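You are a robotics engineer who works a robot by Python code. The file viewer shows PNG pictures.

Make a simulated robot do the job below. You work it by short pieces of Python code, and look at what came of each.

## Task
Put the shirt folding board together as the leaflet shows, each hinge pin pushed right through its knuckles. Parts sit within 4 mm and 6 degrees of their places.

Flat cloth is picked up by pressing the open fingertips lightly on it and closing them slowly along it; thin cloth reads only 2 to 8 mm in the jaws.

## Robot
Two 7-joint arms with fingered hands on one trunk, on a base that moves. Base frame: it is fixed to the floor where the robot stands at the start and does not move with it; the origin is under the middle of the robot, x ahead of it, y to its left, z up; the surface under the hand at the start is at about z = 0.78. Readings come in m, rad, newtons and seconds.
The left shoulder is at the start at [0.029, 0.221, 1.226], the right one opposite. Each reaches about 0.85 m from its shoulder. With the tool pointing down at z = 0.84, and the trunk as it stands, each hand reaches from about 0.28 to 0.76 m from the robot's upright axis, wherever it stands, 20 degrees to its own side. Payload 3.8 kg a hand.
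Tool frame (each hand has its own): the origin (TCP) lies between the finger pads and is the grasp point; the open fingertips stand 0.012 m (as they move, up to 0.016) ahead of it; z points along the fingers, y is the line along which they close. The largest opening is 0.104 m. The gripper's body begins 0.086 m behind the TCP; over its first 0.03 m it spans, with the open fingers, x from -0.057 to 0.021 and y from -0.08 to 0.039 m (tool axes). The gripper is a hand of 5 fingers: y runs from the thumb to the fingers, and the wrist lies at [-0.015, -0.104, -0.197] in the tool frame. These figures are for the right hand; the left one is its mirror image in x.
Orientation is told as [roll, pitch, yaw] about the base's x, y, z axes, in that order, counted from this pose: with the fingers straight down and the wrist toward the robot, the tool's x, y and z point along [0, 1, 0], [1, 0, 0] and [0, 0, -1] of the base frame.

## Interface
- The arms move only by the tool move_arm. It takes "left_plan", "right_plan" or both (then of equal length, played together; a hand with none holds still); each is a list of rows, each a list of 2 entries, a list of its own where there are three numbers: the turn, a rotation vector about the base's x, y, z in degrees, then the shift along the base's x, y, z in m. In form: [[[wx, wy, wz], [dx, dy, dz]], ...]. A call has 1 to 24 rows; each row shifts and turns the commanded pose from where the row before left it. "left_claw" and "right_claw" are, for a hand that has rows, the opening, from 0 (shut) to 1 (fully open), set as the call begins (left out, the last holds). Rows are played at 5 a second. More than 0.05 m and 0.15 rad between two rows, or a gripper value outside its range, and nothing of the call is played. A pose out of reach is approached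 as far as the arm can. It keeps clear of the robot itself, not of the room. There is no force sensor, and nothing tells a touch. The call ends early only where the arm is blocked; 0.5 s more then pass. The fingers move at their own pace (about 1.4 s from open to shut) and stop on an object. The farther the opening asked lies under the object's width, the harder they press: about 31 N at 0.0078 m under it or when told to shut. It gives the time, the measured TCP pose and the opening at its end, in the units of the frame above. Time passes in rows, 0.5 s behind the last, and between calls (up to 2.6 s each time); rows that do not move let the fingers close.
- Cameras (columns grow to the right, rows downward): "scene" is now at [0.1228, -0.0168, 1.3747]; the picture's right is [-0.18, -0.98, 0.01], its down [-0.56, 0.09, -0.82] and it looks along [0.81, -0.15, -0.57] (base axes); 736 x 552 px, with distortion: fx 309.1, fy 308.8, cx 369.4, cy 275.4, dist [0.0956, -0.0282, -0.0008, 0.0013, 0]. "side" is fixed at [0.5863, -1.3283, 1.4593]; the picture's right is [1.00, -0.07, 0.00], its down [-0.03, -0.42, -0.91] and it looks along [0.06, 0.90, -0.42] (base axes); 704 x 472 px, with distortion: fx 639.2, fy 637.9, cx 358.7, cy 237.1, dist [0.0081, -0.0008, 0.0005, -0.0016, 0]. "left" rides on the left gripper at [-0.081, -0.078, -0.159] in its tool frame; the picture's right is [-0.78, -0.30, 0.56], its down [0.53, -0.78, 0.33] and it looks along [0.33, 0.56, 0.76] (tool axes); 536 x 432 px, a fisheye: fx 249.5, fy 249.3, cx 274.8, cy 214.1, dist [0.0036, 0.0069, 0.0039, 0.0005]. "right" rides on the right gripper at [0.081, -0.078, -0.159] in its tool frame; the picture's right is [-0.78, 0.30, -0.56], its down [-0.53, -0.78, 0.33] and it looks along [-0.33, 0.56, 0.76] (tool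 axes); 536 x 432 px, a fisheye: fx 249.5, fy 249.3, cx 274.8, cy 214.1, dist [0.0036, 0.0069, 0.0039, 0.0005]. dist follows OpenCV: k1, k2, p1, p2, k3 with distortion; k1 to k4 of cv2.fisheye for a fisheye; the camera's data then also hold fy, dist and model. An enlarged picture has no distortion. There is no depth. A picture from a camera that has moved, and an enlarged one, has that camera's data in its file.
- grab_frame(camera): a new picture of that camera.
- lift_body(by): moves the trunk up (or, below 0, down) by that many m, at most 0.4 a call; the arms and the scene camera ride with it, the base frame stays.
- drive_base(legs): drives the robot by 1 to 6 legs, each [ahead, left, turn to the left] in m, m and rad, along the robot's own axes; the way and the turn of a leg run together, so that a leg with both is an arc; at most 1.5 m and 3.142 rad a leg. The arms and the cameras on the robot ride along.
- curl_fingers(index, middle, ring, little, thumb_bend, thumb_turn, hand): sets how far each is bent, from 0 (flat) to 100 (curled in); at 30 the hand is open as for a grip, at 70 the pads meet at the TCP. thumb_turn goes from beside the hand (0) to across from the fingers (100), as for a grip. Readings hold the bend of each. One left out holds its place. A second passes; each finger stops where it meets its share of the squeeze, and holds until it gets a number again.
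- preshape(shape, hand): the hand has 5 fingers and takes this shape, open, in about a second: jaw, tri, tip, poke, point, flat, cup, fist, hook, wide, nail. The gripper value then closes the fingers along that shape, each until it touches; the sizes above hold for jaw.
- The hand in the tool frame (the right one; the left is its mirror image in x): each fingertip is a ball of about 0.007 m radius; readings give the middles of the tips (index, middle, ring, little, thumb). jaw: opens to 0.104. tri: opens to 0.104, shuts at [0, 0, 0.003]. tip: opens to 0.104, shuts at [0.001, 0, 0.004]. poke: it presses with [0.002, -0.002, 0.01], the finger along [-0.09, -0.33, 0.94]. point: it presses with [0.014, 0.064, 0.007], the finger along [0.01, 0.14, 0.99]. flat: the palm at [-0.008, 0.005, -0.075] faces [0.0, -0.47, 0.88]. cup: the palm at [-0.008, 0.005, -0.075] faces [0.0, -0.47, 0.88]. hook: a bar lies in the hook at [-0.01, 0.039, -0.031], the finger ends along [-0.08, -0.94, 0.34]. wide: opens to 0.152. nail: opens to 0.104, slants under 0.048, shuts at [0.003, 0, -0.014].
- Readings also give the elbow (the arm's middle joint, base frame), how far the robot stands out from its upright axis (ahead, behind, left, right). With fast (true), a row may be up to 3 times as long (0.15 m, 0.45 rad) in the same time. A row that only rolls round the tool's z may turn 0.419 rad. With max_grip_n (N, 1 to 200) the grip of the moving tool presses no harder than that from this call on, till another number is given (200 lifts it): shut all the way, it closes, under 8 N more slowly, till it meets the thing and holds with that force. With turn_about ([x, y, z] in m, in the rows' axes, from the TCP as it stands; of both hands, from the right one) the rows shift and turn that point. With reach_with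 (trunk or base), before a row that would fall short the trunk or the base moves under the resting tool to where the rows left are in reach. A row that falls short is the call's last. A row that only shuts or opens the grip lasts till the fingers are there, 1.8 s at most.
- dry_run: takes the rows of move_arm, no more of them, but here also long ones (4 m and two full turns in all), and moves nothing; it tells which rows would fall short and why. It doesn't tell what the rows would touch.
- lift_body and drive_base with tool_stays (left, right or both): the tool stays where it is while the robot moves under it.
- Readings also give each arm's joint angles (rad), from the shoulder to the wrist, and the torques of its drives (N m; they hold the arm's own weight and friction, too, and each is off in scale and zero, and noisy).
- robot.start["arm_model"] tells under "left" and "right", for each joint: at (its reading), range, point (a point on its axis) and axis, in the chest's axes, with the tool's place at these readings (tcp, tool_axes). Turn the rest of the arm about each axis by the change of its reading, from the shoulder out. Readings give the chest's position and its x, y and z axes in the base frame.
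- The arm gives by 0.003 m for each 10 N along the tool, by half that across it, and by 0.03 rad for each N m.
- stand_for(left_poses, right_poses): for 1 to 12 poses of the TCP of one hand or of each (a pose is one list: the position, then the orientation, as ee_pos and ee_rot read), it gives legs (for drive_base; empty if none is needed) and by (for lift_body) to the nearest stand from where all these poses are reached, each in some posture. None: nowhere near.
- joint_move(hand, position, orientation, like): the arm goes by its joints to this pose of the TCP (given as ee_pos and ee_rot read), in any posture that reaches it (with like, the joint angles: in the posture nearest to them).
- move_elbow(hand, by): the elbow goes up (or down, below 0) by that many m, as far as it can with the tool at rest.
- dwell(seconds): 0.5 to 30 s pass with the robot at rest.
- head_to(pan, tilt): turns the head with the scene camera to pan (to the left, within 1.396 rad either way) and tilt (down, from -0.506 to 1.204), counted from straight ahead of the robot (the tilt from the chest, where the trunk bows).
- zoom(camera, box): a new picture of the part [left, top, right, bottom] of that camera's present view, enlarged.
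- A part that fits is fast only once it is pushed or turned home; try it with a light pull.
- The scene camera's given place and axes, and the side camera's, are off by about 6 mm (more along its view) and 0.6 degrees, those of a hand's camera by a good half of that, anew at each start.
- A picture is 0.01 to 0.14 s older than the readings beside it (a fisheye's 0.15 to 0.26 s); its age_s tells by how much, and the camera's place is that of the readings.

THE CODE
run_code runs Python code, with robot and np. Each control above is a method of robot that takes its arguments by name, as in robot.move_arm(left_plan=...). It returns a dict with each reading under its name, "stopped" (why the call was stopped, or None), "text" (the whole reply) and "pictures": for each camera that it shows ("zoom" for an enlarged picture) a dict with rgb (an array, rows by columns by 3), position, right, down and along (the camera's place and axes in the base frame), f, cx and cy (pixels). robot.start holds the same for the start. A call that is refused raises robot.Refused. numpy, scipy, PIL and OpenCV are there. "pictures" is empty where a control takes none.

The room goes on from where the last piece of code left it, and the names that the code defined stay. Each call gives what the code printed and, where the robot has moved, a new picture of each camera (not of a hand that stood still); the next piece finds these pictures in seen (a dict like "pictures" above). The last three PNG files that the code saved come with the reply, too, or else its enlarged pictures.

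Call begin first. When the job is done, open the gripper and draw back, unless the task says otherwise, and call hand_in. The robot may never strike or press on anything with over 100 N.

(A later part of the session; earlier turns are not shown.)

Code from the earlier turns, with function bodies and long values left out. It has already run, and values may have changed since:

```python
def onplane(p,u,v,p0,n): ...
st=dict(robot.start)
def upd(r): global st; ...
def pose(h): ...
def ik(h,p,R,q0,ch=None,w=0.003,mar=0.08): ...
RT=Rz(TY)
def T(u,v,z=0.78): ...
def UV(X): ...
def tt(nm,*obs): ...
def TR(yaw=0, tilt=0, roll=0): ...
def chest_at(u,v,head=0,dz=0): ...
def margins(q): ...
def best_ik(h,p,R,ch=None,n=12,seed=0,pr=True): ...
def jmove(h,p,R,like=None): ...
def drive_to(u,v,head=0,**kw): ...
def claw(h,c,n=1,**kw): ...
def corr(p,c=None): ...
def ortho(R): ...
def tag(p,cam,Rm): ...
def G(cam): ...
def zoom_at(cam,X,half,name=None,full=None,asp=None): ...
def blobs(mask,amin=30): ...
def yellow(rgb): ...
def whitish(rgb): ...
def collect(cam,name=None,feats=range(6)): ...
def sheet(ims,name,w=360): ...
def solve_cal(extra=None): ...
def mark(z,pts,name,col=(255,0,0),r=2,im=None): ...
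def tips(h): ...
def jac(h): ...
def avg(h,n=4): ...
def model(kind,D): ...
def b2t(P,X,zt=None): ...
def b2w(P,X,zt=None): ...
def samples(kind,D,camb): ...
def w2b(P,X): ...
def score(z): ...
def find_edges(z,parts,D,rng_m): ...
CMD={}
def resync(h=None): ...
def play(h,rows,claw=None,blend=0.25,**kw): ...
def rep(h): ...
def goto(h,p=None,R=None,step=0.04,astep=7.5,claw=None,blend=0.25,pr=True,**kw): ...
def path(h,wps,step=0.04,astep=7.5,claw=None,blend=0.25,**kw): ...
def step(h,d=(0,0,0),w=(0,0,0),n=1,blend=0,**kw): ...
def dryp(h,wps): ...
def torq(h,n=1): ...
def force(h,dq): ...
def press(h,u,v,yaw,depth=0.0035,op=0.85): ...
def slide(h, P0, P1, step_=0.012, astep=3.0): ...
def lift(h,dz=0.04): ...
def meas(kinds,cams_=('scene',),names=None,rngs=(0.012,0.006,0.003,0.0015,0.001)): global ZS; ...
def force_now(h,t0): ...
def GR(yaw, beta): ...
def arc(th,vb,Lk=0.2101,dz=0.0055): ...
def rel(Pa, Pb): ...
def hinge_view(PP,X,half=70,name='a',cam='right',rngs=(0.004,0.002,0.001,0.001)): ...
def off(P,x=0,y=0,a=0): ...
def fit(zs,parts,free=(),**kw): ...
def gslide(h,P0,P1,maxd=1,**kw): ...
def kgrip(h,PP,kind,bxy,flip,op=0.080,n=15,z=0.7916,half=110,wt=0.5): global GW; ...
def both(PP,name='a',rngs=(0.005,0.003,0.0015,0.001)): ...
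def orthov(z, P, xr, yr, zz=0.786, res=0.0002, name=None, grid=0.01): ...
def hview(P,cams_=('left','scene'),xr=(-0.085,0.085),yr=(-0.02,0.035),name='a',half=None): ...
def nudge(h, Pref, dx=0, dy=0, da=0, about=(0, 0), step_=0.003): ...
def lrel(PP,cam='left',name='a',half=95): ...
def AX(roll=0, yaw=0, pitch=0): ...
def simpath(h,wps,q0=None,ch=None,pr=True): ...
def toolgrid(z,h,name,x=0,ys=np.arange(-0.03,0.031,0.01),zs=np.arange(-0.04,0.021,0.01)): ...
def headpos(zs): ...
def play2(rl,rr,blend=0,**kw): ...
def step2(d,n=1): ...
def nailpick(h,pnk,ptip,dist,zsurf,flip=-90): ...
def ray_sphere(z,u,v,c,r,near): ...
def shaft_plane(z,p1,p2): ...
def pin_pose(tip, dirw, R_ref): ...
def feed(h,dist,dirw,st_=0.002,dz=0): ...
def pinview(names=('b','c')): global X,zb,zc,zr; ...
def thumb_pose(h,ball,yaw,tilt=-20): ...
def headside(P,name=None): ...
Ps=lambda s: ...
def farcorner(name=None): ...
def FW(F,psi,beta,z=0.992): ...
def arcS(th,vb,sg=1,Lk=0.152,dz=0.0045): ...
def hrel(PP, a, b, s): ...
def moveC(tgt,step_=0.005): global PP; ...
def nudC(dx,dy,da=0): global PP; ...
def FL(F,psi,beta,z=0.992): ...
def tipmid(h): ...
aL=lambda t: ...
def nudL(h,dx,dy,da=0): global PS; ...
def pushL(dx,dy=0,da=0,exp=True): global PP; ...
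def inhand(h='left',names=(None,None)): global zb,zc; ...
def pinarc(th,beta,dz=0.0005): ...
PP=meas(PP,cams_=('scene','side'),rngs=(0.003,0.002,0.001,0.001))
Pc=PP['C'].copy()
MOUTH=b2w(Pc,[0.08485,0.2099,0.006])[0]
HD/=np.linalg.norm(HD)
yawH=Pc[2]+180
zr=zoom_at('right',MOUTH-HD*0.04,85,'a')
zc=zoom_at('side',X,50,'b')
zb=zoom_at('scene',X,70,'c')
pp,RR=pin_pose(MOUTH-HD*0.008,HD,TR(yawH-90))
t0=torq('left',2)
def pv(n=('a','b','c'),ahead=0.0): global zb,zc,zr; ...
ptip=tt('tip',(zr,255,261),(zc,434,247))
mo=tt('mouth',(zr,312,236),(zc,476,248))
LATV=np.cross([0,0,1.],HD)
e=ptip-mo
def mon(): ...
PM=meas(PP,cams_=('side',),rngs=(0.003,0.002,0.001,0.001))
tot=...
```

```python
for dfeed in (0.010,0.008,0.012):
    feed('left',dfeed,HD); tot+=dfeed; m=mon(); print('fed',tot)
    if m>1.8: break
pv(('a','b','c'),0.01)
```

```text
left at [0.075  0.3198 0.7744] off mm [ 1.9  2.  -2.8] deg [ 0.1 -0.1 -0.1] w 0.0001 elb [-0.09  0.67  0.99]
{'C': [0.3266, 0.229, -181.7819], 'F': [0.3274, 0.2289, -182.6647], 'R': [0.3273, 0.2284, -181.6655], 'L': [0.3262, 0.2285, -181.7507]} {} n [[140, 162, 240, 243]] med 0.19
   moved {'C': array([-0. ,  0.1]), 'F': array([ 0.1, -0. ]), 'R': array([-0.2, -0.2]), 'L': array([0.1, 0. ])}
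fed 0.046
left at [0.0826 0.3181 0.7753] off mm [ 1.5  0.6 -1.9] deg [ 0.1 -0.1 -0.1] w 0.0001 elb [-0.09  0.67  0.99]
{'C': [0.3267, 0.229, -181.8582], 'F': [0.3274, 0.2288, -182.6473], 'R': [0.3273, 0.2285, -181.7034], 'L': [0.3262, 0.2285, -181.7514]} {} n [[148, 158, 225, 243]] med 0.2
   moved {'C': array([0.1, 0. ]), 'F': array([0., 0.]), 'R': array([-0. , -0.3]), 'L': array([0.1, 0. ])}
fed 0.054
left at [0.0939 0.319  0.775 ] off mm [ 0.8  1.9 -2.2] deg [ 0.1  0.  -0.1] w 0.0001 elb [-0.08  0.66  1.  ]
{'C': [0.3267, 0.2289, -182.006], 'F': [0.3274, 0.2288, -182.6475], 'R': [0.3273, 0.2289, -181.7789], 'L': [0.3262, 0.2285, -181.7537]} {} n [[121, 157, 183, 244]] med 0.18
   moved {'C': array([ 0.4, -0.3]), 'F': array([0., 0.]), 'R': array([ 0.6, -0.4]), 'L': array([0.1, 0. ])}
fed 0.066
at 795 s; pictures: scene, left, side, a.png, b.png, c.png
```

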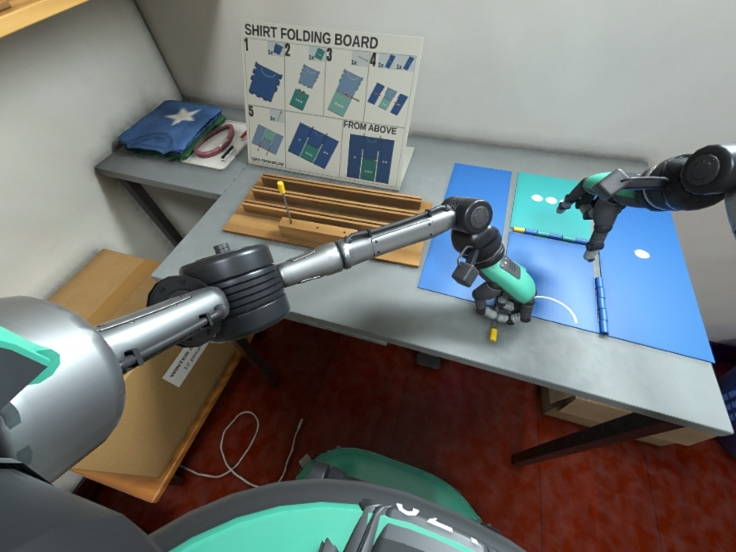

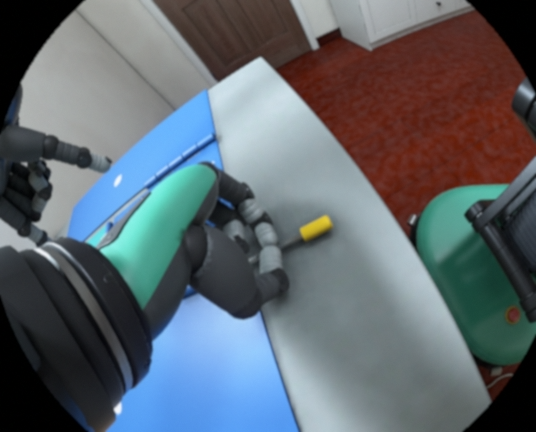

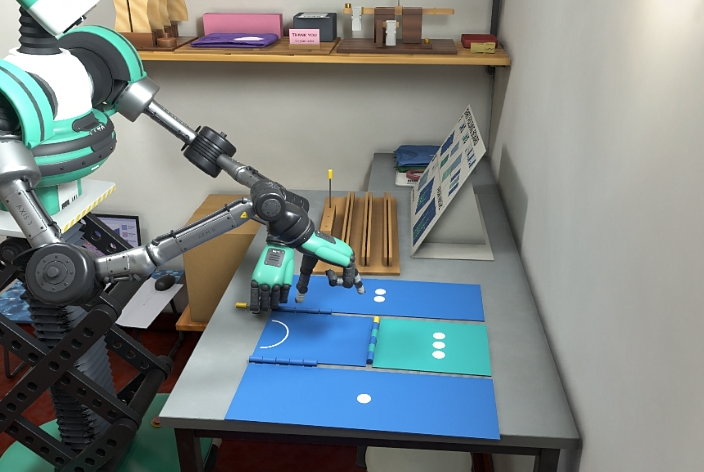

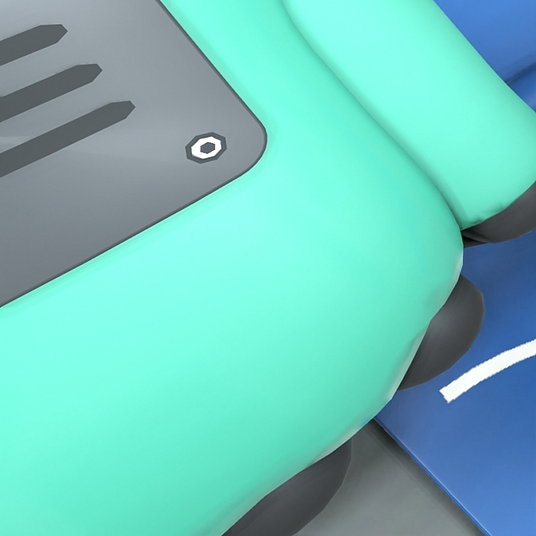

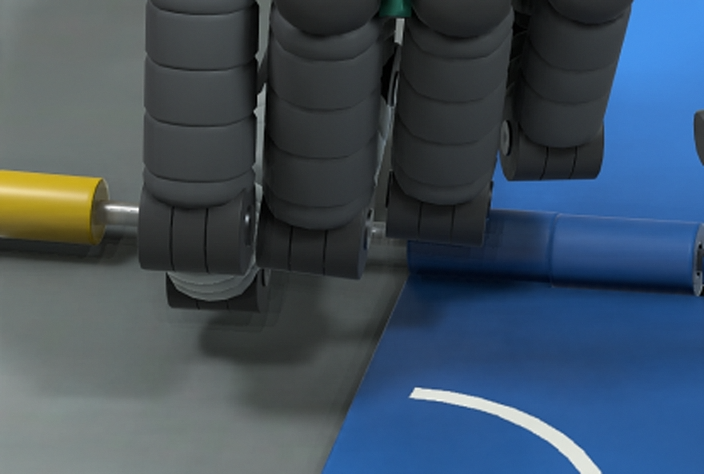

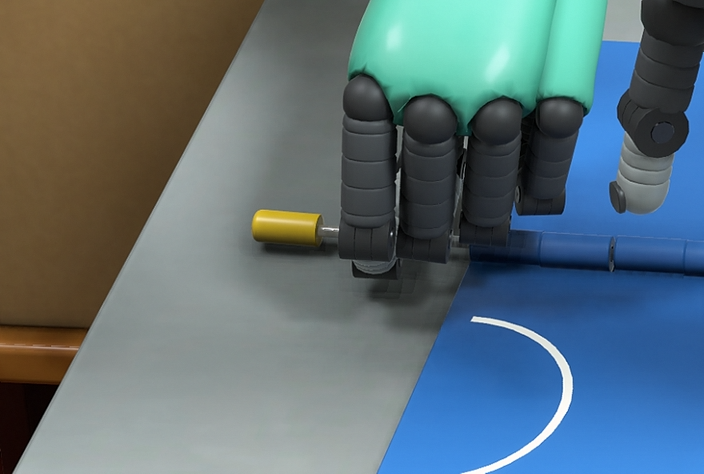

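```python
goto('right',T(0.20,0.04,0.93),TR(25))
claw('left',0.017/0.104); claw('left',0.017/0.104)
step('left',(0,0,0.008),n=2); step('left',(0,0,0.02),n=2); step('left',(-0.02,0,0.06),n=3)
goto('left',T(0.08,0.33,0.88),TR(yawH-40),pr=False); goto('left',T(0.08,0.325,0.88),TR(yawH,-20))
upd(robot.preshape(shape='tip',hand='left')); resync(); claw('left',1.0); claw('left',1.0)
m=mon(); print('head',headside(Pc,'a')); print(st['left_fingertips'][4],st['left_joint angles'])
```

```text
right at [0.2002 0.0381 0.9293] off mm [ 0.2 -1.4 -0.5] deg [-0.  -0.1 -0.3] w 0.0948 elb [-0.2  -0.    1.01]
left width 0.0174 bend [72.0, 93.0, 97.0, 97.0, 50.0, 100.0] t 798.0
left width 0.0178 bend [72.0, 93.0, 95.0, 96.0, 50.0, 100.0] t 798.4
left at [0.0802 0.3271 0.878 ] off mm [ 0.2  1.6 -1.5] deg [-0.   0.   0.2] w 0.0181 elb [-0.13  0.66  0.96]
left width 0.0942 bend [32.0, 93.0, 95.0, 96.0, 35.0, 98.0] t 805.8
left width 0.0937 bend [32.0, 93.0, 95.0, 96.0, 35.0, 98.0] t 806.1
{'C': [0.3266, 0.2289, -182.0914], 'F': [0.3274, 0.2288, -182.6408], 'R': [0.3273, 0.2291, -181.8318], 'L': [0.3263, 0.2285, -181.7559]} {} n [[141, 157, 209, 245]] med 0.19
   moved {'C': array([ 0.7, -0.3]), 'F': array([0., 0.]), 'R': array([ 0.9, -0.5]), 'L': array([ 0.1, -0. ])}
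head [ 86.3805 273.5234   5.8   ]
[0.0002, -0.0601, 0.0005] [0.728, 0.159, -1.312, 1.909, -0.305, -1.637, 1.262]
at 808 s; pictures: scene, right, left, side, a.png
```

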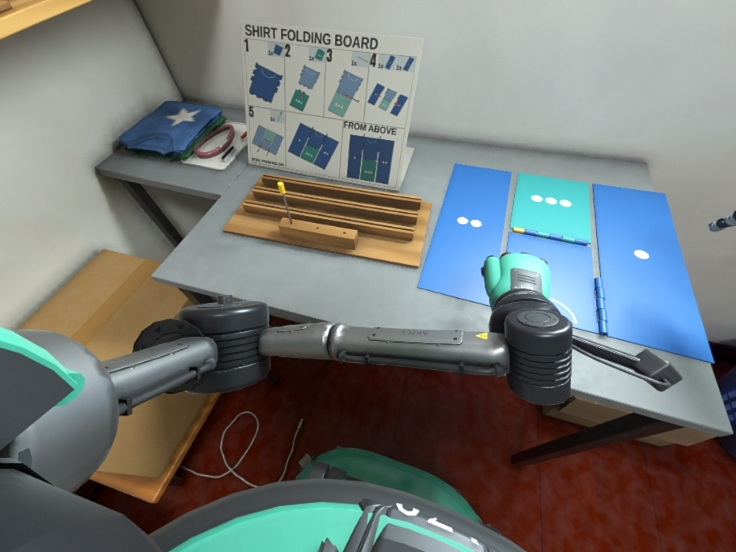

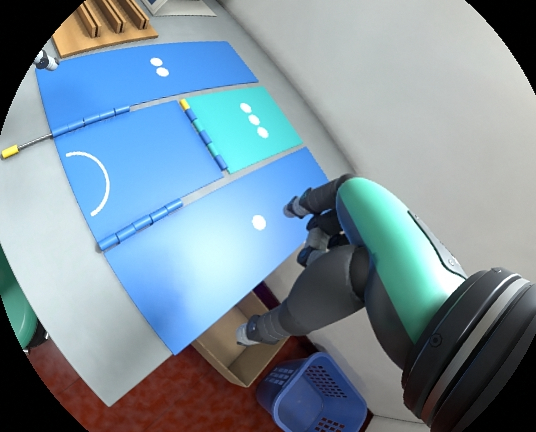

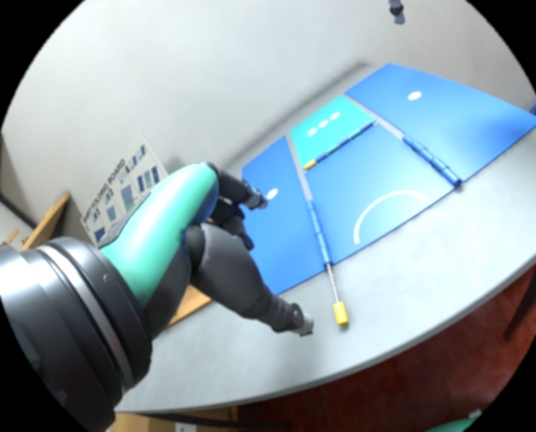

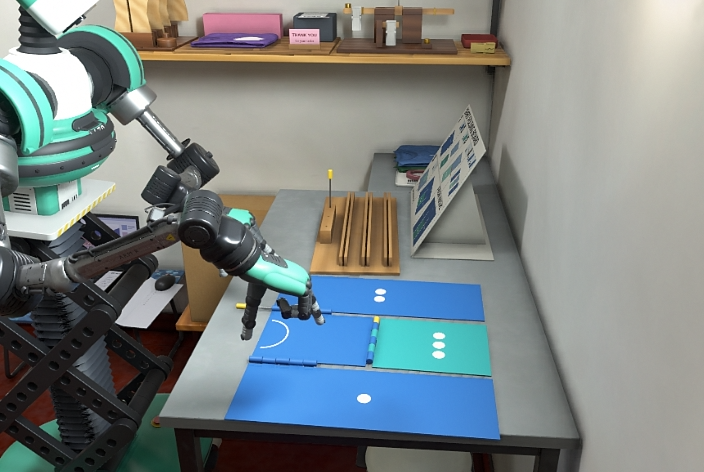

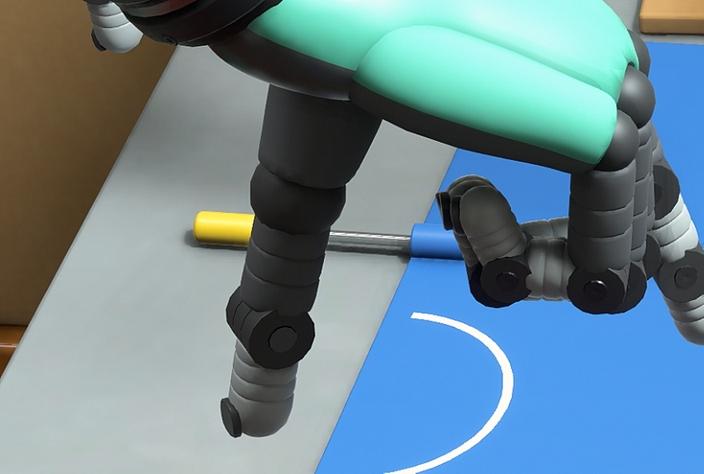

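```python
goto('right',T(0.04,-0.10,0.97),TR(10))
hs=headside(Pc); print(hs)
ball=b2w(Pc,[0.0855-0.0018,hs[1]/1000+0.012+0.007+0.006,0.0090])[0]
pt,Rt=thumb_pose('left',ball,yawH)
dryp('left',[(pt+[0,0,0.04],Rt),(pt,Rt),(pt+HD*0.06,Rt)])
goto('left',pt+[0,0,0.035],Rt,step=0.02); goto('left',pt+[0,0,0.008],Rt,step=0.008,blend=0); t0=torq('left',2)
goto('left',CMD['left'][0]+(pt-pose('left')[0]),Rt,step=0.003,blend=0); print(force_now('left',t0)); upd(robot.dwell(seconds=0.5))
print('thumb (board)',(w2b(Pc,tips('left')[4])*1000).round(1), 'index',(w2b(Pc,tips('left')[0])*1000).round(1))
print(headside(Pc,'a')); zl=zoom_at('left',tips('left')[4]+HD*0.02,60,'b')
```

```text
right at [ 0.0395 -0.0971  0.9711] off mm [-0.4  2.2  0.8] deg [ 0.2  0.1 -0. ] w 0.0948 elb [-0.32 -0.02  1.01]
[ 86.2799 271.7346   5.8   ]
every row is in reach
left at [0.0906 0.3206 0.8459] off mm [ 1.2 -0.   0.7] deg [-0.  0.  0.] w 0.0953 elb [-0.14  0.66  0.95]
left at [0.0886 0.3209 0.8187] off mm [-0.4  0.3  0.7] deg [-0.1  0.   0. ] w 0.0956 elb [-0.14  0.66  0.95]
left at [0.0892 0.3206 0.8096] off mm [-0.1  0.3  0.3] deg [-0.1  0.   0. ] w 0.0956 elb [-0.14  0.66  0.94]
[ 0.2 -0.3  0.2]
thumb (board) [ 83.6 296.6   8.6] index [ 83.1 186.   45.5]
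[ 86.5474 271.7382   5.8   ]
at 816 s; pictures: scene, right, left, side, a.png, b.png
```

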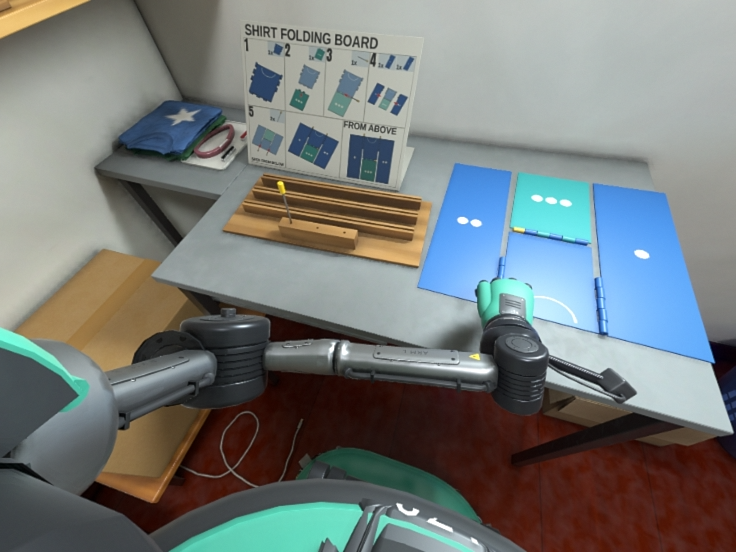

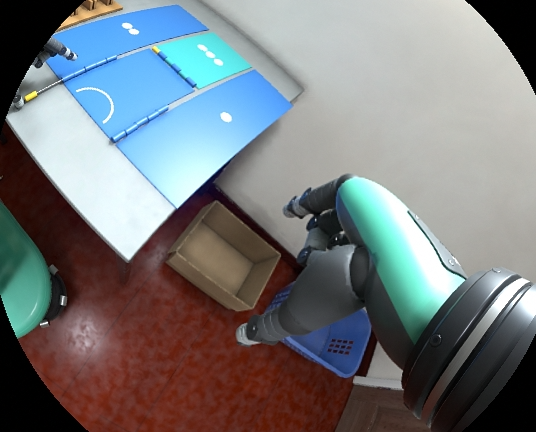

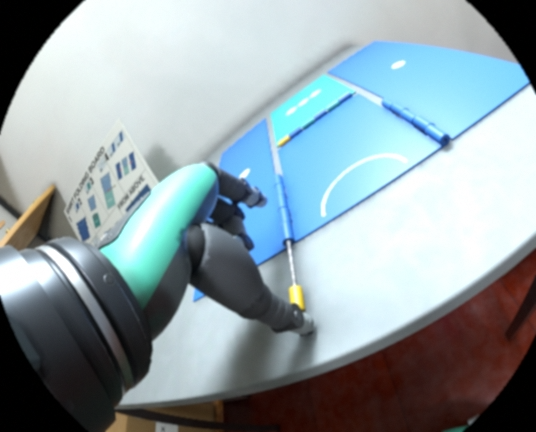

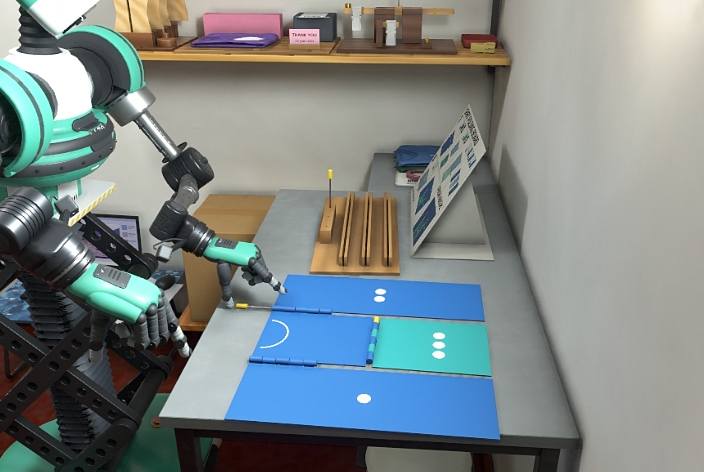

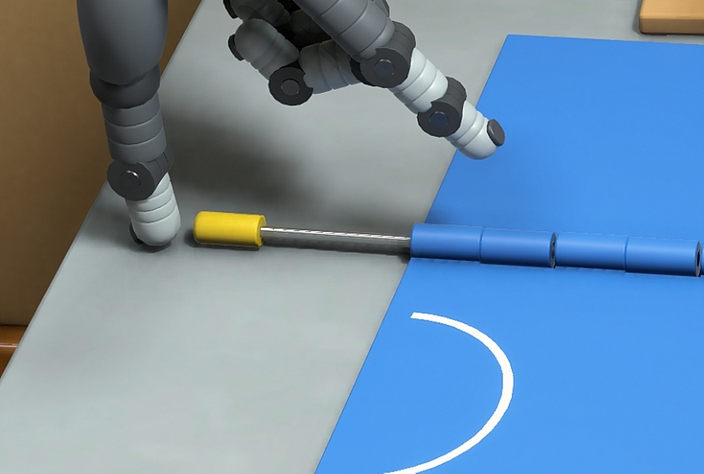

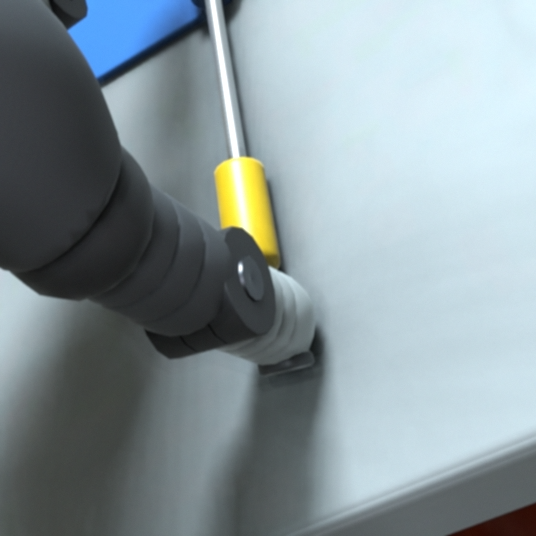

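```python
PM=meas(PM,cams_=('side',),rngs=(0.003,0.002,0.001,0.001))
for dfeed in (0.010,0.008,0.010,0.008,0.008,0.006):
    feed('left',dfeed,HD); hs=headside(Pc); m=mon(); print('head',hs.round(1))
    if m>1.8 or hs[1]<226.5: break
headside(Pc,'a'); zl=zoom_at('left',tips('left')[4]+HD*0.02,60,'b')
```

```text
{'C': [0.3266, 0.2289, -182.0639], 'F': [0.3274, 0.2288, -182.6391], 'R': [0.3275, 0.2289, -181.7684], 'L': [0.3262, 0.2285, -181.7503]} {} n [[140, 157, 234, 243]] med 0.19
left at [0.0993 0.3197 0.8105] off mm [ 0.  -0.2  1.2] deg [-0.1  0.1  0. ] w 0.0956 elb [-0.14  0.66  0.95]
{'C': [0.3266, 0.2289, -182.0629], 'F': [0.3274, 0.2288, -182.645], 'R': [0.3275, 0.2289, -181.7744], 'L': [0.3262, 0.2285, -181.7522]} {} n [[139, 157, 235, 243]] med 0.19
   moved {'C': array([-0.,  0.]), 'F': array([ 0., -0.]), 'R': array([0., 0.]), 'L': array([ 0., -0.])}
head [ 85.9 266.1   5.8]
left at [0.1061 0.3192 0.8087] off mm [-1.1 -0.5 -0.6] deg [-0.1  0.1  0. ] w 0.097 elb [-0.14  0.66  0.95]
{'C': [0.3266, 0.2289, -182.0664], 'F': [0.3274, 0.2288, -182.64], 'R': [0.3275, 0.2289, -181.7713], 'L': [0.3262, 0.2285, -181.7511]} {} n [[139, 157, 235, 241]] med 0.19
   moved {'C': array([ 0., -0.]), 'F': array([0., 0.]), 'R': array([0., 0.]), 'L': array([ 0., -0.])}
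head [ 85.6 257.9   5.8]
left at [0.1163 0.3202 0.8097] off mm [-1.   0.9  0.4] deg [-0.1  0.1  0. ] w 0.1016 elb [-0.13  0.66  0.95]
{'C': [0.3266, 0.2289, -182.0721], 'F': [0.3274, 0.2288, -182.6376], 'R': [0.3274, 0.2289, -181.7675], 'L': [0.3262, 0.2285, -181.7506]} {} n [[140, 157, 230, 243]] med 0.19
   moved {'C': array([ 0., -0.]), 'F': array([0., 0.]), 'R': array([0. , 0.1]), 'L': array([-0.,  0.])}
head [ 85.2 247.8   5.8]
left at [0.1246 0.3205 0.81  ] off mm [-0.6  1.4  0.7] deg [-0.1  0.1  0. ] w 0.0976 elb [-0.13  0.66  0.95]
{'C': [0.3266, 0.2289, -182.0639], 'F': [0.3274, 0.2288, -182.6402], 'R': [0.3275, 0.2289, -181.7586], 'L': [0.3262, 0.2285, -181.7502]} {} n [[139, 157, 226, 243]] med 0.19
   moved {'C': array([0., 0.]), 'F': array([ 0., -0.]), 'R': array([-0.,  0.]), 'L': array([-0.,  0.])}
head [ 84.8 239.3   5.8]
left at [0.1325 0.3202 0.8092] off mm [-0.7  1.4 -0.1] deg [0.  0.2 0.1] w 0.0944 elb [-0.13  0.66  0.95]
{'C': [0.3266, 0.2289, -182.0675], 'F': [0.3274, 0.2288, -182.6435], 'R': [0.3274, 0.2289, -181.7793], 'L': [0.3262, 0.2285, -181.7487]} {} n [[140, 157, 232, 243]] med 0.19
   moved {'C': array([0., 0.]), 'F': array([ 0., -0.]), 'R': array([0.1, 0.1]), 'L': array([-0.,  0.])}
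head [ 85.  231.3   5.8]
left at [0.139  0.3187 0.8101] off mm [-0.2  0.1  0.8] deg [-0.   0.3  0.1] w 0.0959 elb [-0.13  0.65  0.96]
{'C': [0.3266, 0.2289, -182.0714], 'F': [0.3274, 0.2288, -182.6417], 'R': [0.3274, 0.229, -181.7918], 'L': [0.3262, 0.2285, -181.7507]} {} n [[133, 157, 230, 243]] med 0.19
   moved {'C': array([ 0., -0.]), 'F': array([ 0., -0.]), 'R': array([0.1, 0.1]), 'L': array([ 0., -0.])}
head [ 85.  223.8   5.8]
at 836 s; pictures: scene, left, side, a.png, b.png
```

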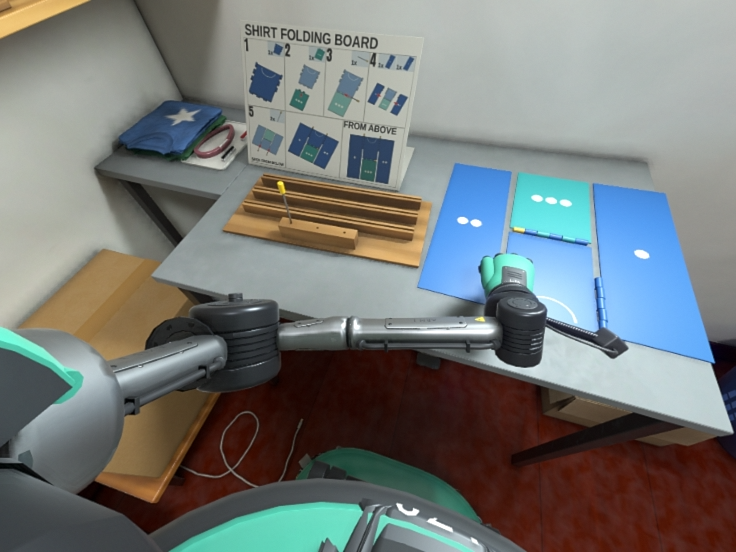

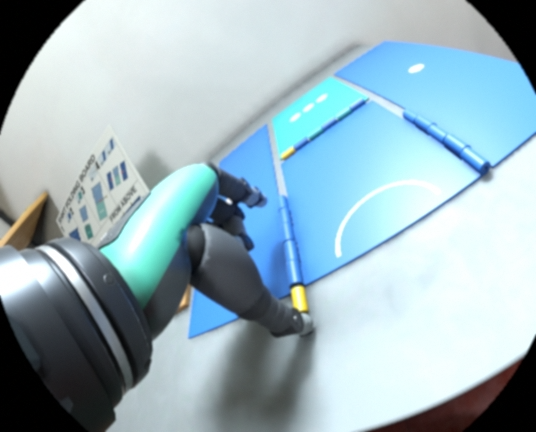

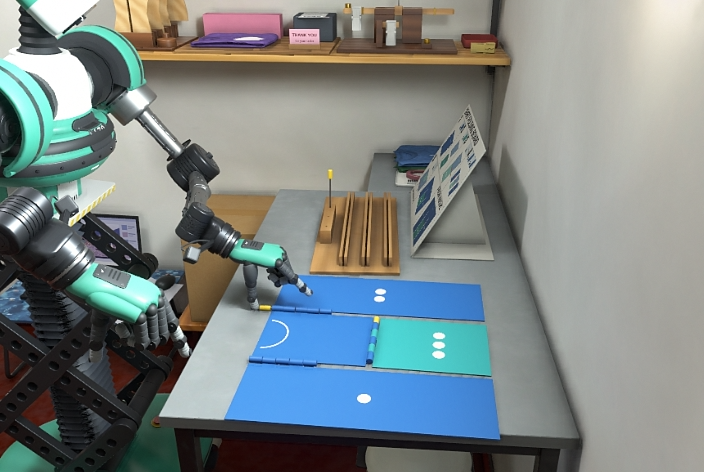

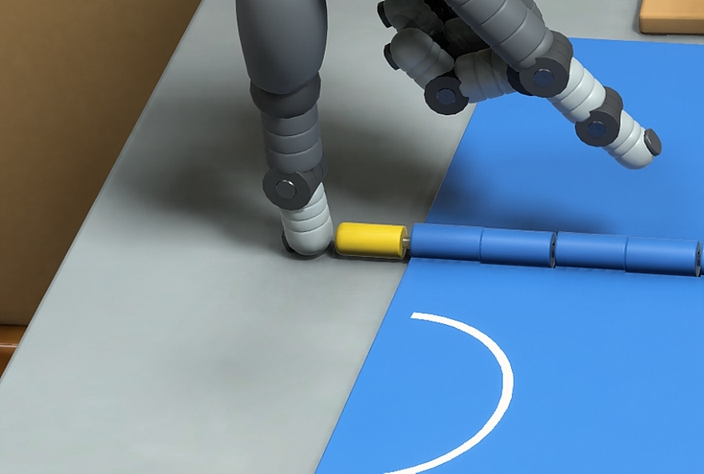

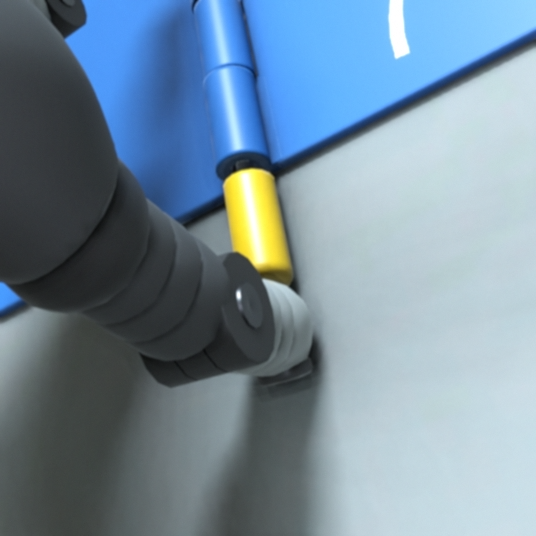

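```python
for i in range(6):
    feed('left',0.0012,HD); hs=headside(Pc); m=mon(); print('head',hs.round(1))
    if m>0.4: break
zoom_at('side',MOUTH,22,'a'); zl=zoom_at('left',tips('left')[4]+HD*0.02,50,'b')
```

```text
left at [0.1404 0.3187 0.8083] off mm [-0.   0.2 -1. ] deg [-0.   0.3  0.1] w 0.1015 elb [-0.13  0.65  0.96]
{'C': [0.3266, 0.2289, -182.0763], 'F': [0.3274, 0.2288, -182.6368], 'R': [0.3274, 0.2289, -181.7898], 'L': [0.3262, 0.2285, -181.751]} {} n [[133, 157, 226, 241]] med 0.19
   moved {'C': array([ 0., -0.]), 'F': array([-0., -0.]), 'R': array([0.1, 0.1]), 'L': array([ 0., -0.])}
head [ 85.  223.8   5.8]
left at [0.1422 0.3201 0.8088] off mm [ 0.5  1.6 -0.5] deg [-0.   0.3  0.1] w 0.1015 elb [-0.13  0.65  0.96]
{'C': [0.3266, 0.2289, -182.0783], 'F': [0.3274, 0.2288, -182.6383], 'R': [0.3274, 0.229, -181.7921], 'L': [0.3262, 0.2285, -181.7493]} {} n [[134, 157, 224, 243]] med 0.18
   moved {'C': array([ 0., -0.]), 'F': array([0., 0.]), 'R': array([0.1, 0.1]), 'L': array([-0.,  0.])}
head [ 85.1 223.8   5.8]
left at [0.142  0.319  0.8097] off mm [-0.8  0.5  0.4] deg [0.1 0.2 0.1] w 0.0928 elb [-0.13  0.65  0.96]
{'C': [0.3268, 0.2287, -182.2006], 'F': [0.3274, 0.2288, -182.6286], 'R': [0.3277, 0.229, -181.7712], 'L': [0.3262, 0.2285, -181.7492]} {} n [[138, 156, 230, 244]] med 0.18
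   moved {'C': array([ 0.2, -0.5]), 'F': array([-0.,  0.]), 'R': array([ 0.1, -0.2]), 'L': array([-0.,  0.])}
head [ 85.  220.6   5.8]
at 844 s; pictures: scene, left, side, a.png, b.png
```

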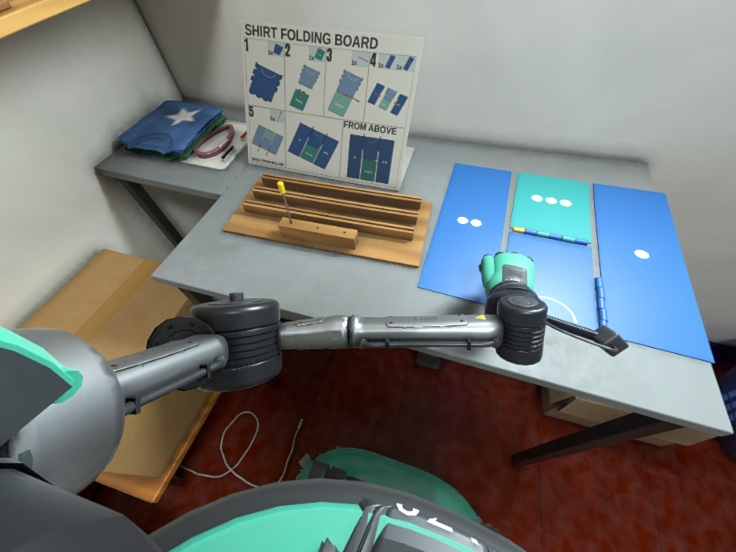

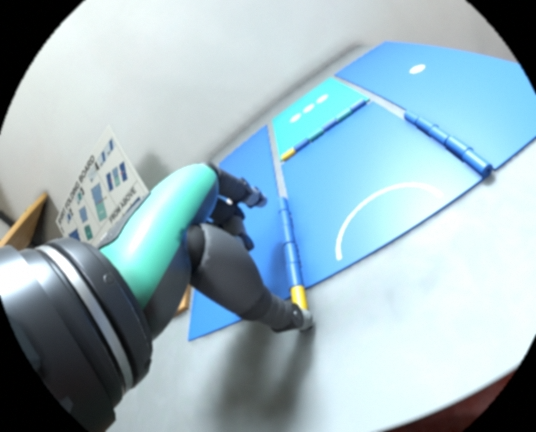

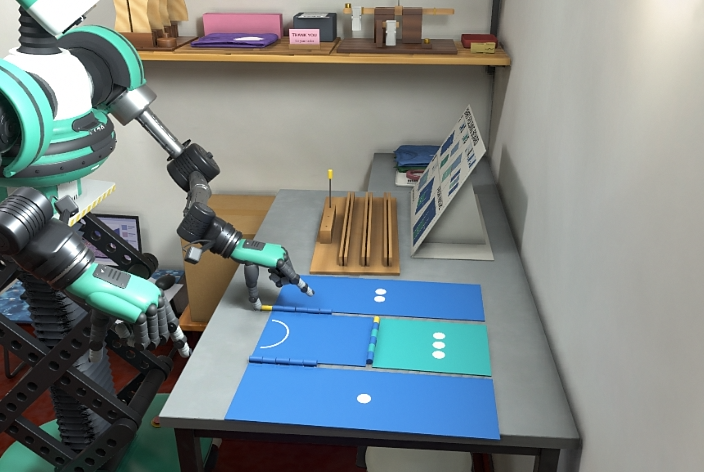

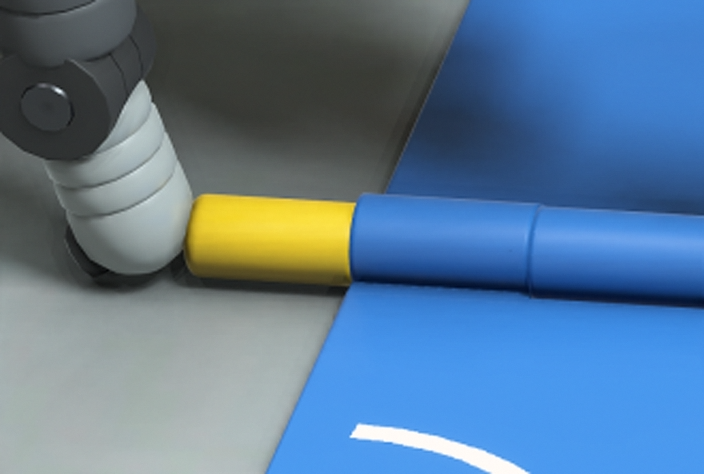

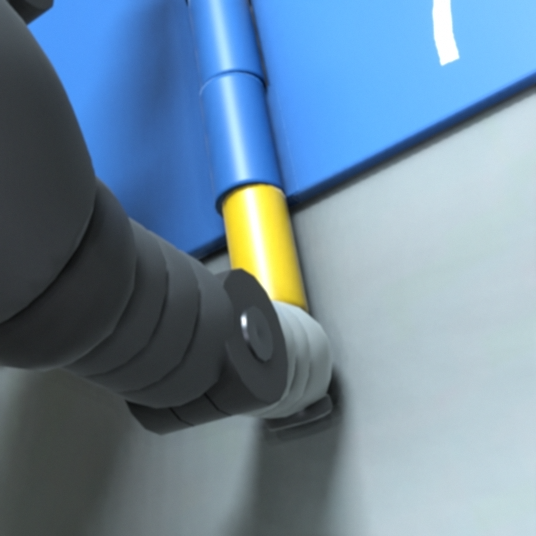

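```python
feed('left',-0.010,HD,st_=0.004); lift('left',0.07)
HP=T(0.1882,0.7604,0.9158); Rh=GR(0,55)
pa=HP+[0,0,0.06]+RT[:,1]*0.03
wps=[(T(0.06,0.50,0.98),TR(0)),(T(0.10,0.72,1.02),GR(0,30)),(pa,Rh)]
lay=[(T(0.085,0.66,0.915),GR(0,55)),(T(0.085,0.57,0.875),GR(0,10)),(T(0.085,0.53,0.79),GR(0,-35))]
dryp('left',wps+[(HP,Rh)]+lay); simpath('left',wps+[(HP,Rh)]+lay)
path('left',wps,claw=0.030/0.104); claw('left',0.030/0.104); print(st['left_joint angles'])
goto('left',HP-Rh[:,2]*0.03,Rh,step=0.015); upd(robot.dwell(seconds=0.5))
tp=tips('left')[[0,4]]
zb=zoom_at('scene',HP-Rh[:,2]*0.015,30); mark(zb,tp,'a',col=(0,255,0),im=mark(zb,[HP],None))
zl=zoom_at('left',HP-Rh[:,2]*0.015,55); mark(zl,tp,'b',col=(0,255,0),im=mark(zl,[HP],None))
zc=zoom_at('side',HP-Rh[:,2]*0.015,22); mark(zc,tp,'c',col=(0,255,0),im=mark(zc,[HP],None))
```

```text
left at [0.1327 0.3194 0.809 ] off mm [-0.2  0.6 -0.3] deg [0.1 0.1 0.1] w 0.096 elb [-0.13  0.66  0.95]
every row is in reach
[ 0.73  0.5  -0.76  2.35  0.37 -1.96  0.98] err 0.000 0.001 elb [-0.13  0.77  0.99] wrist [-0.04  0.51  1.18]
[ 0.24  0.6   0.4   2.13  1.11 -1.65  0.4 ] err 0.000 0.001 elb [-0.25  0.82  0.96] wrist [-0.    0.83  1.18]
[ 0.49  0.53  0.43  1.4   1.33 -1.55  0.08] err 0.000 0.002 elb [-0.19  0.81  0.97] wrist [0.08 0.96 1.08]
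[ 0.41  0.44  0.41  1.4   1.29 -1.46 -0.  ] err 0.000 0.000 elb [-0.2   0.78  0.95] wrist [0.08 0.93 1.02]
[-0.01  0.22  0.46  2.02  1.23 -1.43  0.18] err 0.000 0.001 elb [-0.31  0.73  0.91] wrist [-0.02  0.83  1.02]
[ 0.07  0.28 -0.19  2.28  0.22 -1.51  0.43] err 0.000 0.002 elb [-0.29  0.72  0.91] wrist [-0.02  0.62  1.07]
[ 0.29  0.17 -0.83  1.82 -0.6  -1.71  0.5 ] err 0.000 0.001 elb [-0.23  0.68  0.91] wrist [-0.02  0.43  0.96]
left at [0.1907 0.7893 0.9758] off mm [ 1.9 -0.8  0. ] deg [ 0.  -0.2 -0.3] w 0.0329 elb [-0.2   0.83  0.98]
left width 0.0329 bend [58.0, 93.0, 95.0, 96.0, 57.0, 100.0] t 854.7
[0.445, 0.665, 0.3, 1.391, 1.496, -1.426, 0.094]
left at [0.1891 0.7854 0.9331] off mm [0.6 0.3 0.1] deg [ 0.1 -0.2  0.1] w 0.0329 elb [-0.21  0.82  0.97]
at 856 s; pictures: scene, left, side, a.png, b.png, c.png
```

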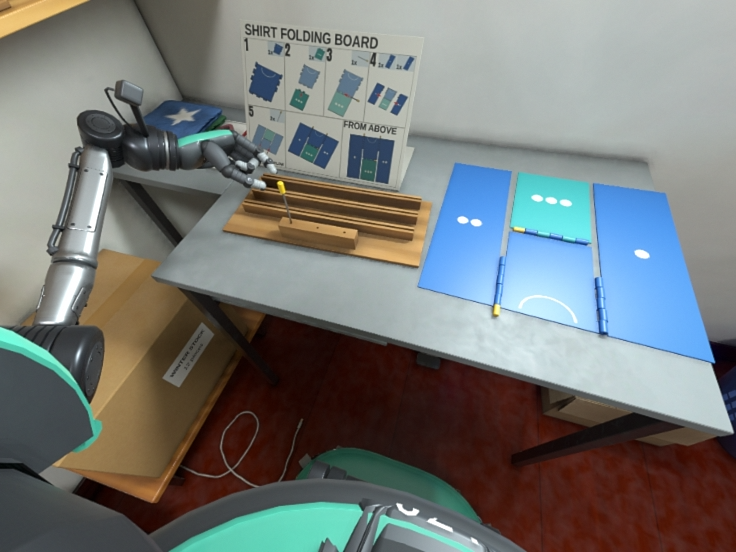

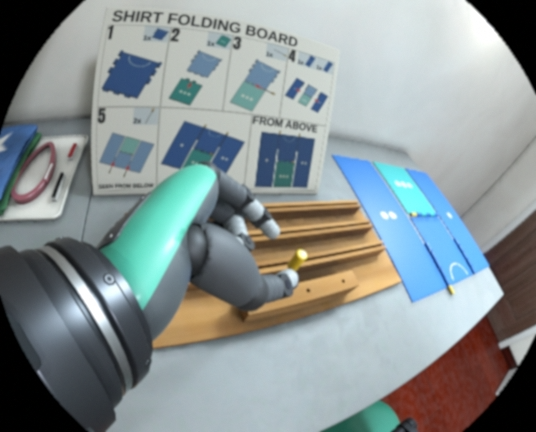

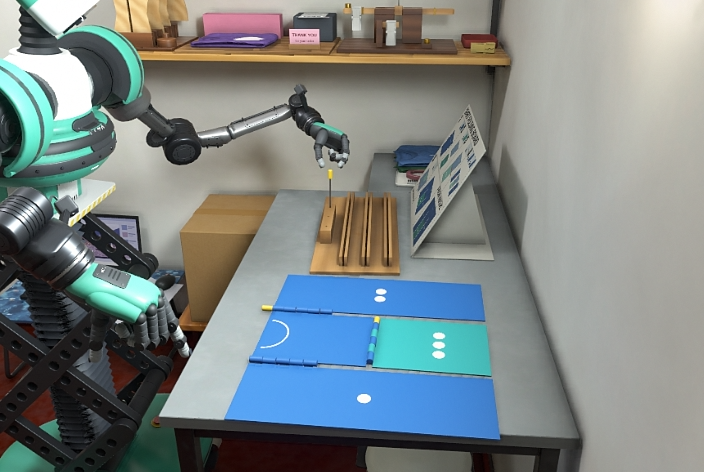

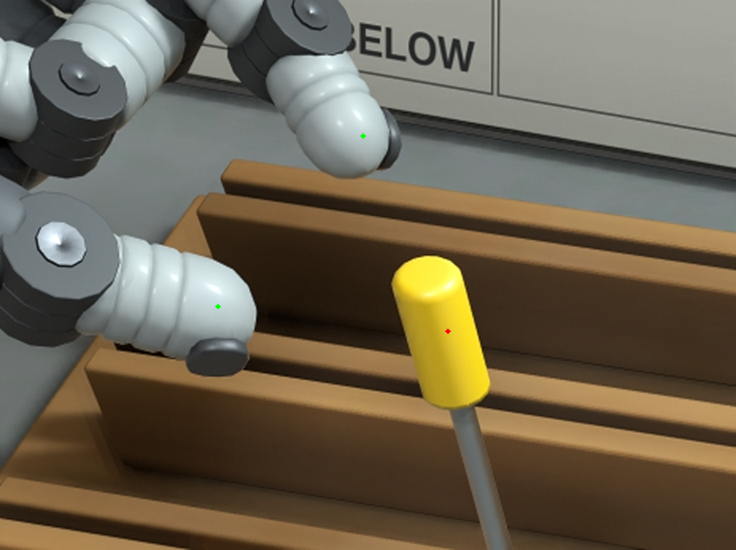

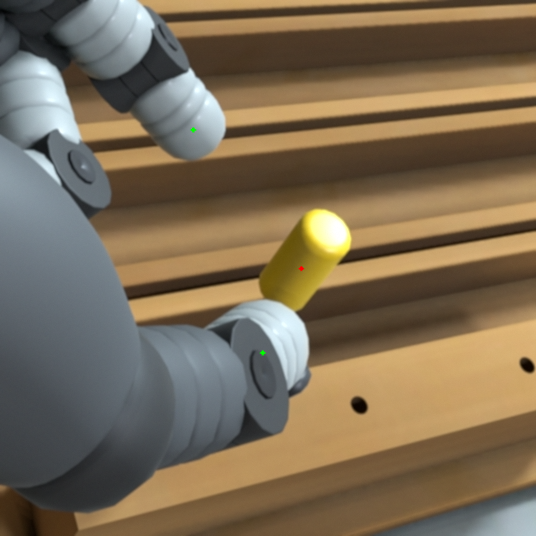

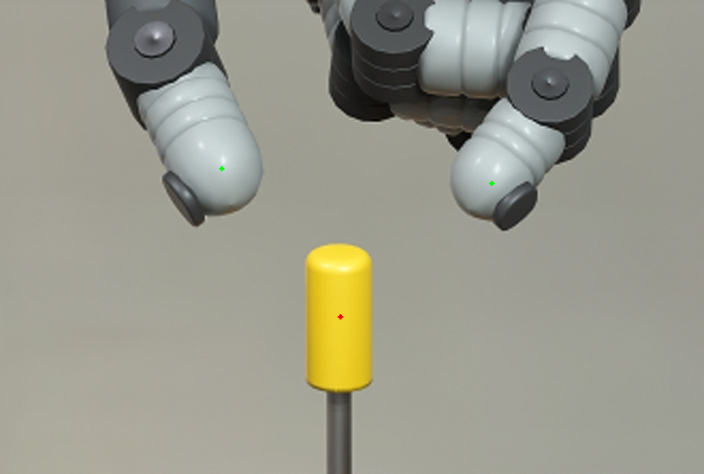

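```python
bi=tt('index',(zb,342,134),(zc,493,178)); bt=tt('thumb',(zb,207,302),(zc,215,168)); hd=tt('head',(zb,441,332),(zc,338,317))
p,R=pose('left'); BI=(bi-p)@R; BT=(bt-p)@R; print(BI,BT)
BM=(BI+BT)/2; tg=hd-[0,0,0.002]-Rh@BM
goto('left',CMD['left'][0]+(tg-Rh[:,2]*0.008-pose('left')[0]),Rh,step=0.008,blend=0)
goto('left',CMD['left'][0]+(tg-pose('left')[0]),Rh,step=0.003,blend=0)
claw('left',0.020/0.104,max_grip_n=6); claw('left',0.020/0.104); upd(robot.dwell(seconds=0.5))
print(((pose('left')[0]-tg)@RT*1000).round(1), np.array(st['left_fingertips'])[[0,4]].ravel())
zb=zoom_at('scene',hd,22,'a'); zl=zoom_at('left',hd,45,'b'); zc=zoom_at('side',hd,16,'c')
```

```text
index [0.2106 0.7852 0.9315] [0.0, 0.0]
thumb [0.1656 0.7844 0.9328] [0.0007, 0.0007]
head [0.1878 0.7614 0.9155] [0.0001, 0.0001]
[0.0014 0.0215 0.0012] [-0.0002 -0.0235  0.001 ]
left at [0.1879 0.7686 0.9194] off mm [-0.2  0.4  0.5] deg [ 0.2 -0.2  0.2] w 0.0329 elb [-0.22  0.82  0.96]
left at [0.1897 0.7626 0.9157] off mm [0.7 1.  1.6] deg [ 0.2 -0.2  0.2] w 0.0329 elb [-0.22  0.81  0.96]
left width 0.0202 bend [63.0, 93.0, 95.0, 96.0, 63.0, 100.0] t 859.7
left width 0.0183 bend [61.0, 93.0, 95.0, 96.0, 64.0, 100.0] t 860.0
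[0.8 0.6 1. ] [-0.0004  0.0171  0.0043 -0.0001 -0.0175  0.0035]
at 861 s; pictures: scene, left, side, a.png, b.png, c.png
```

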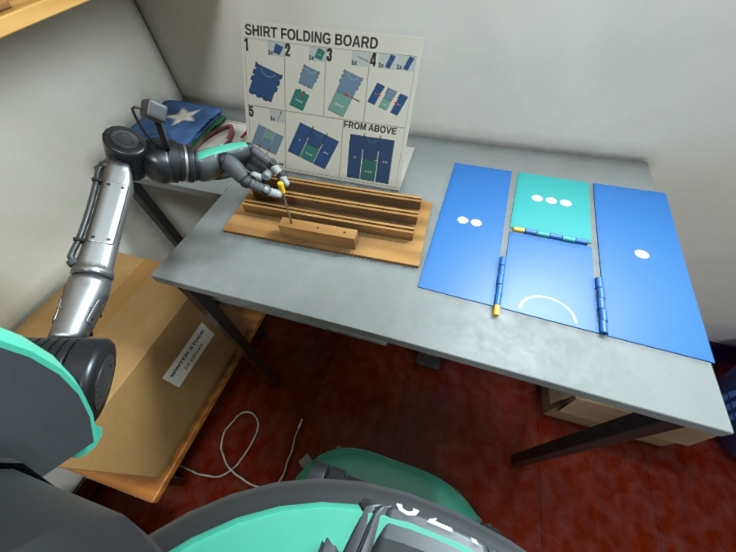

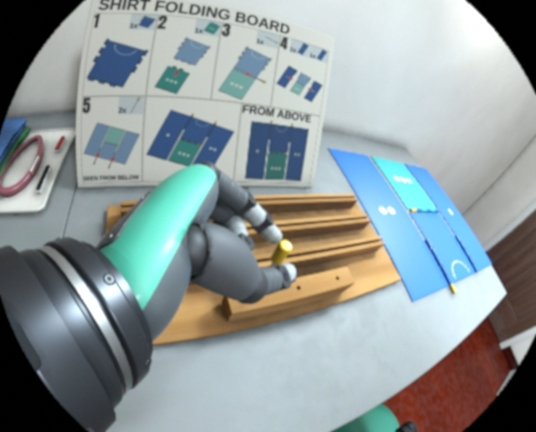

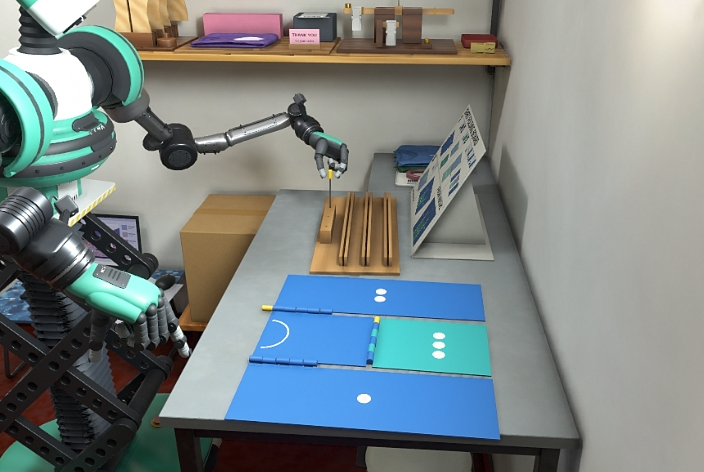

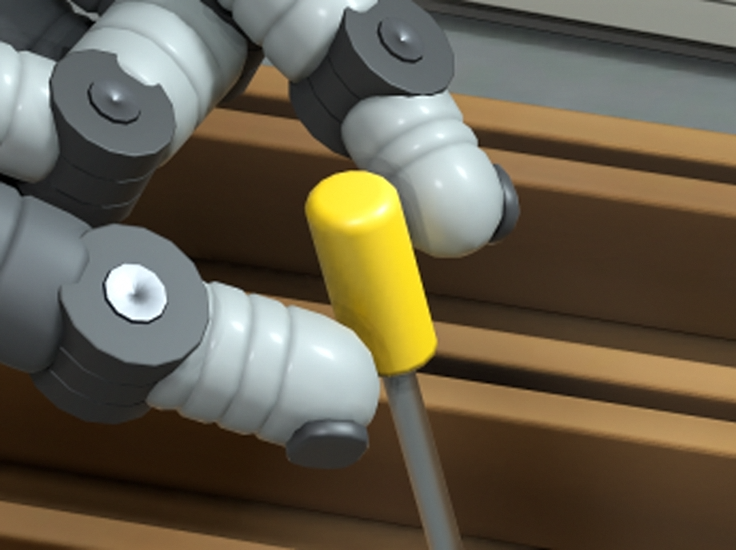

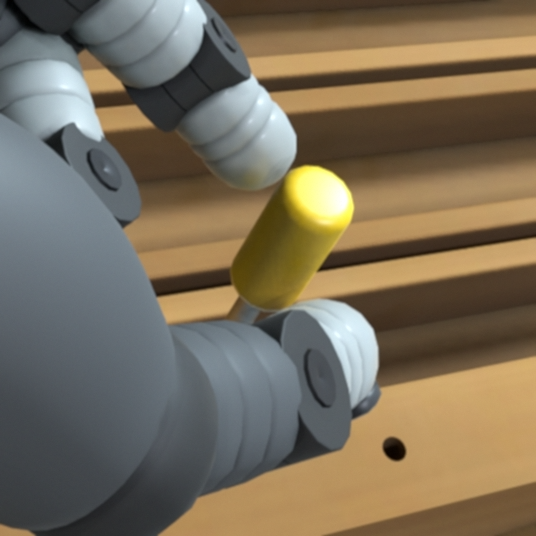

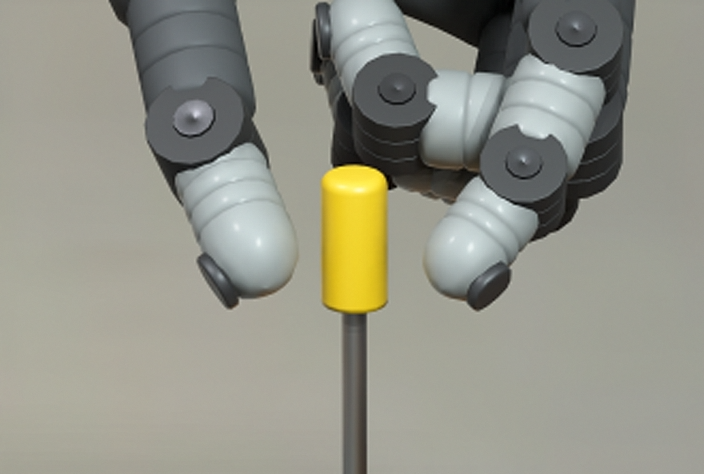

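```python
bi=tt('index',(zb,446,199),(zc,467,258)); bt=tt('thumb',(zb,312,375),(zc,250,250)); h2=tt('head',(zb,372,273),(zc,355,239))
print('mid - head mm',(((bi+bt)/2-h2)@RT*1000).round(1))
p,R=pose('left'); print('left cam',[((onplane(zl,u,v,X,R[:,1])-p)@R*1000).round(1) for u,v,X in[(248,143,bi),(322,357,bt),(292,238,h2)]])
```

```text
index [0.2061 0.7613 0.9125] [0.0001, 0.0001]
thumb [0.1712 0.7612 0.9133] [0.0005, 0.0005]
head [0.1881 0.7614 0.9153] [0.0001, 0.0001]
mid - head mm [ 0.6 -0.1 -2.4]
left cam [array([-2.2, 16.5,  3.2]), array([ -3.4, -18.4,   0.4]), array([-4.9, -1.6,  0.6])]
at 861 s; pictures: none, as the robot has not moved
```

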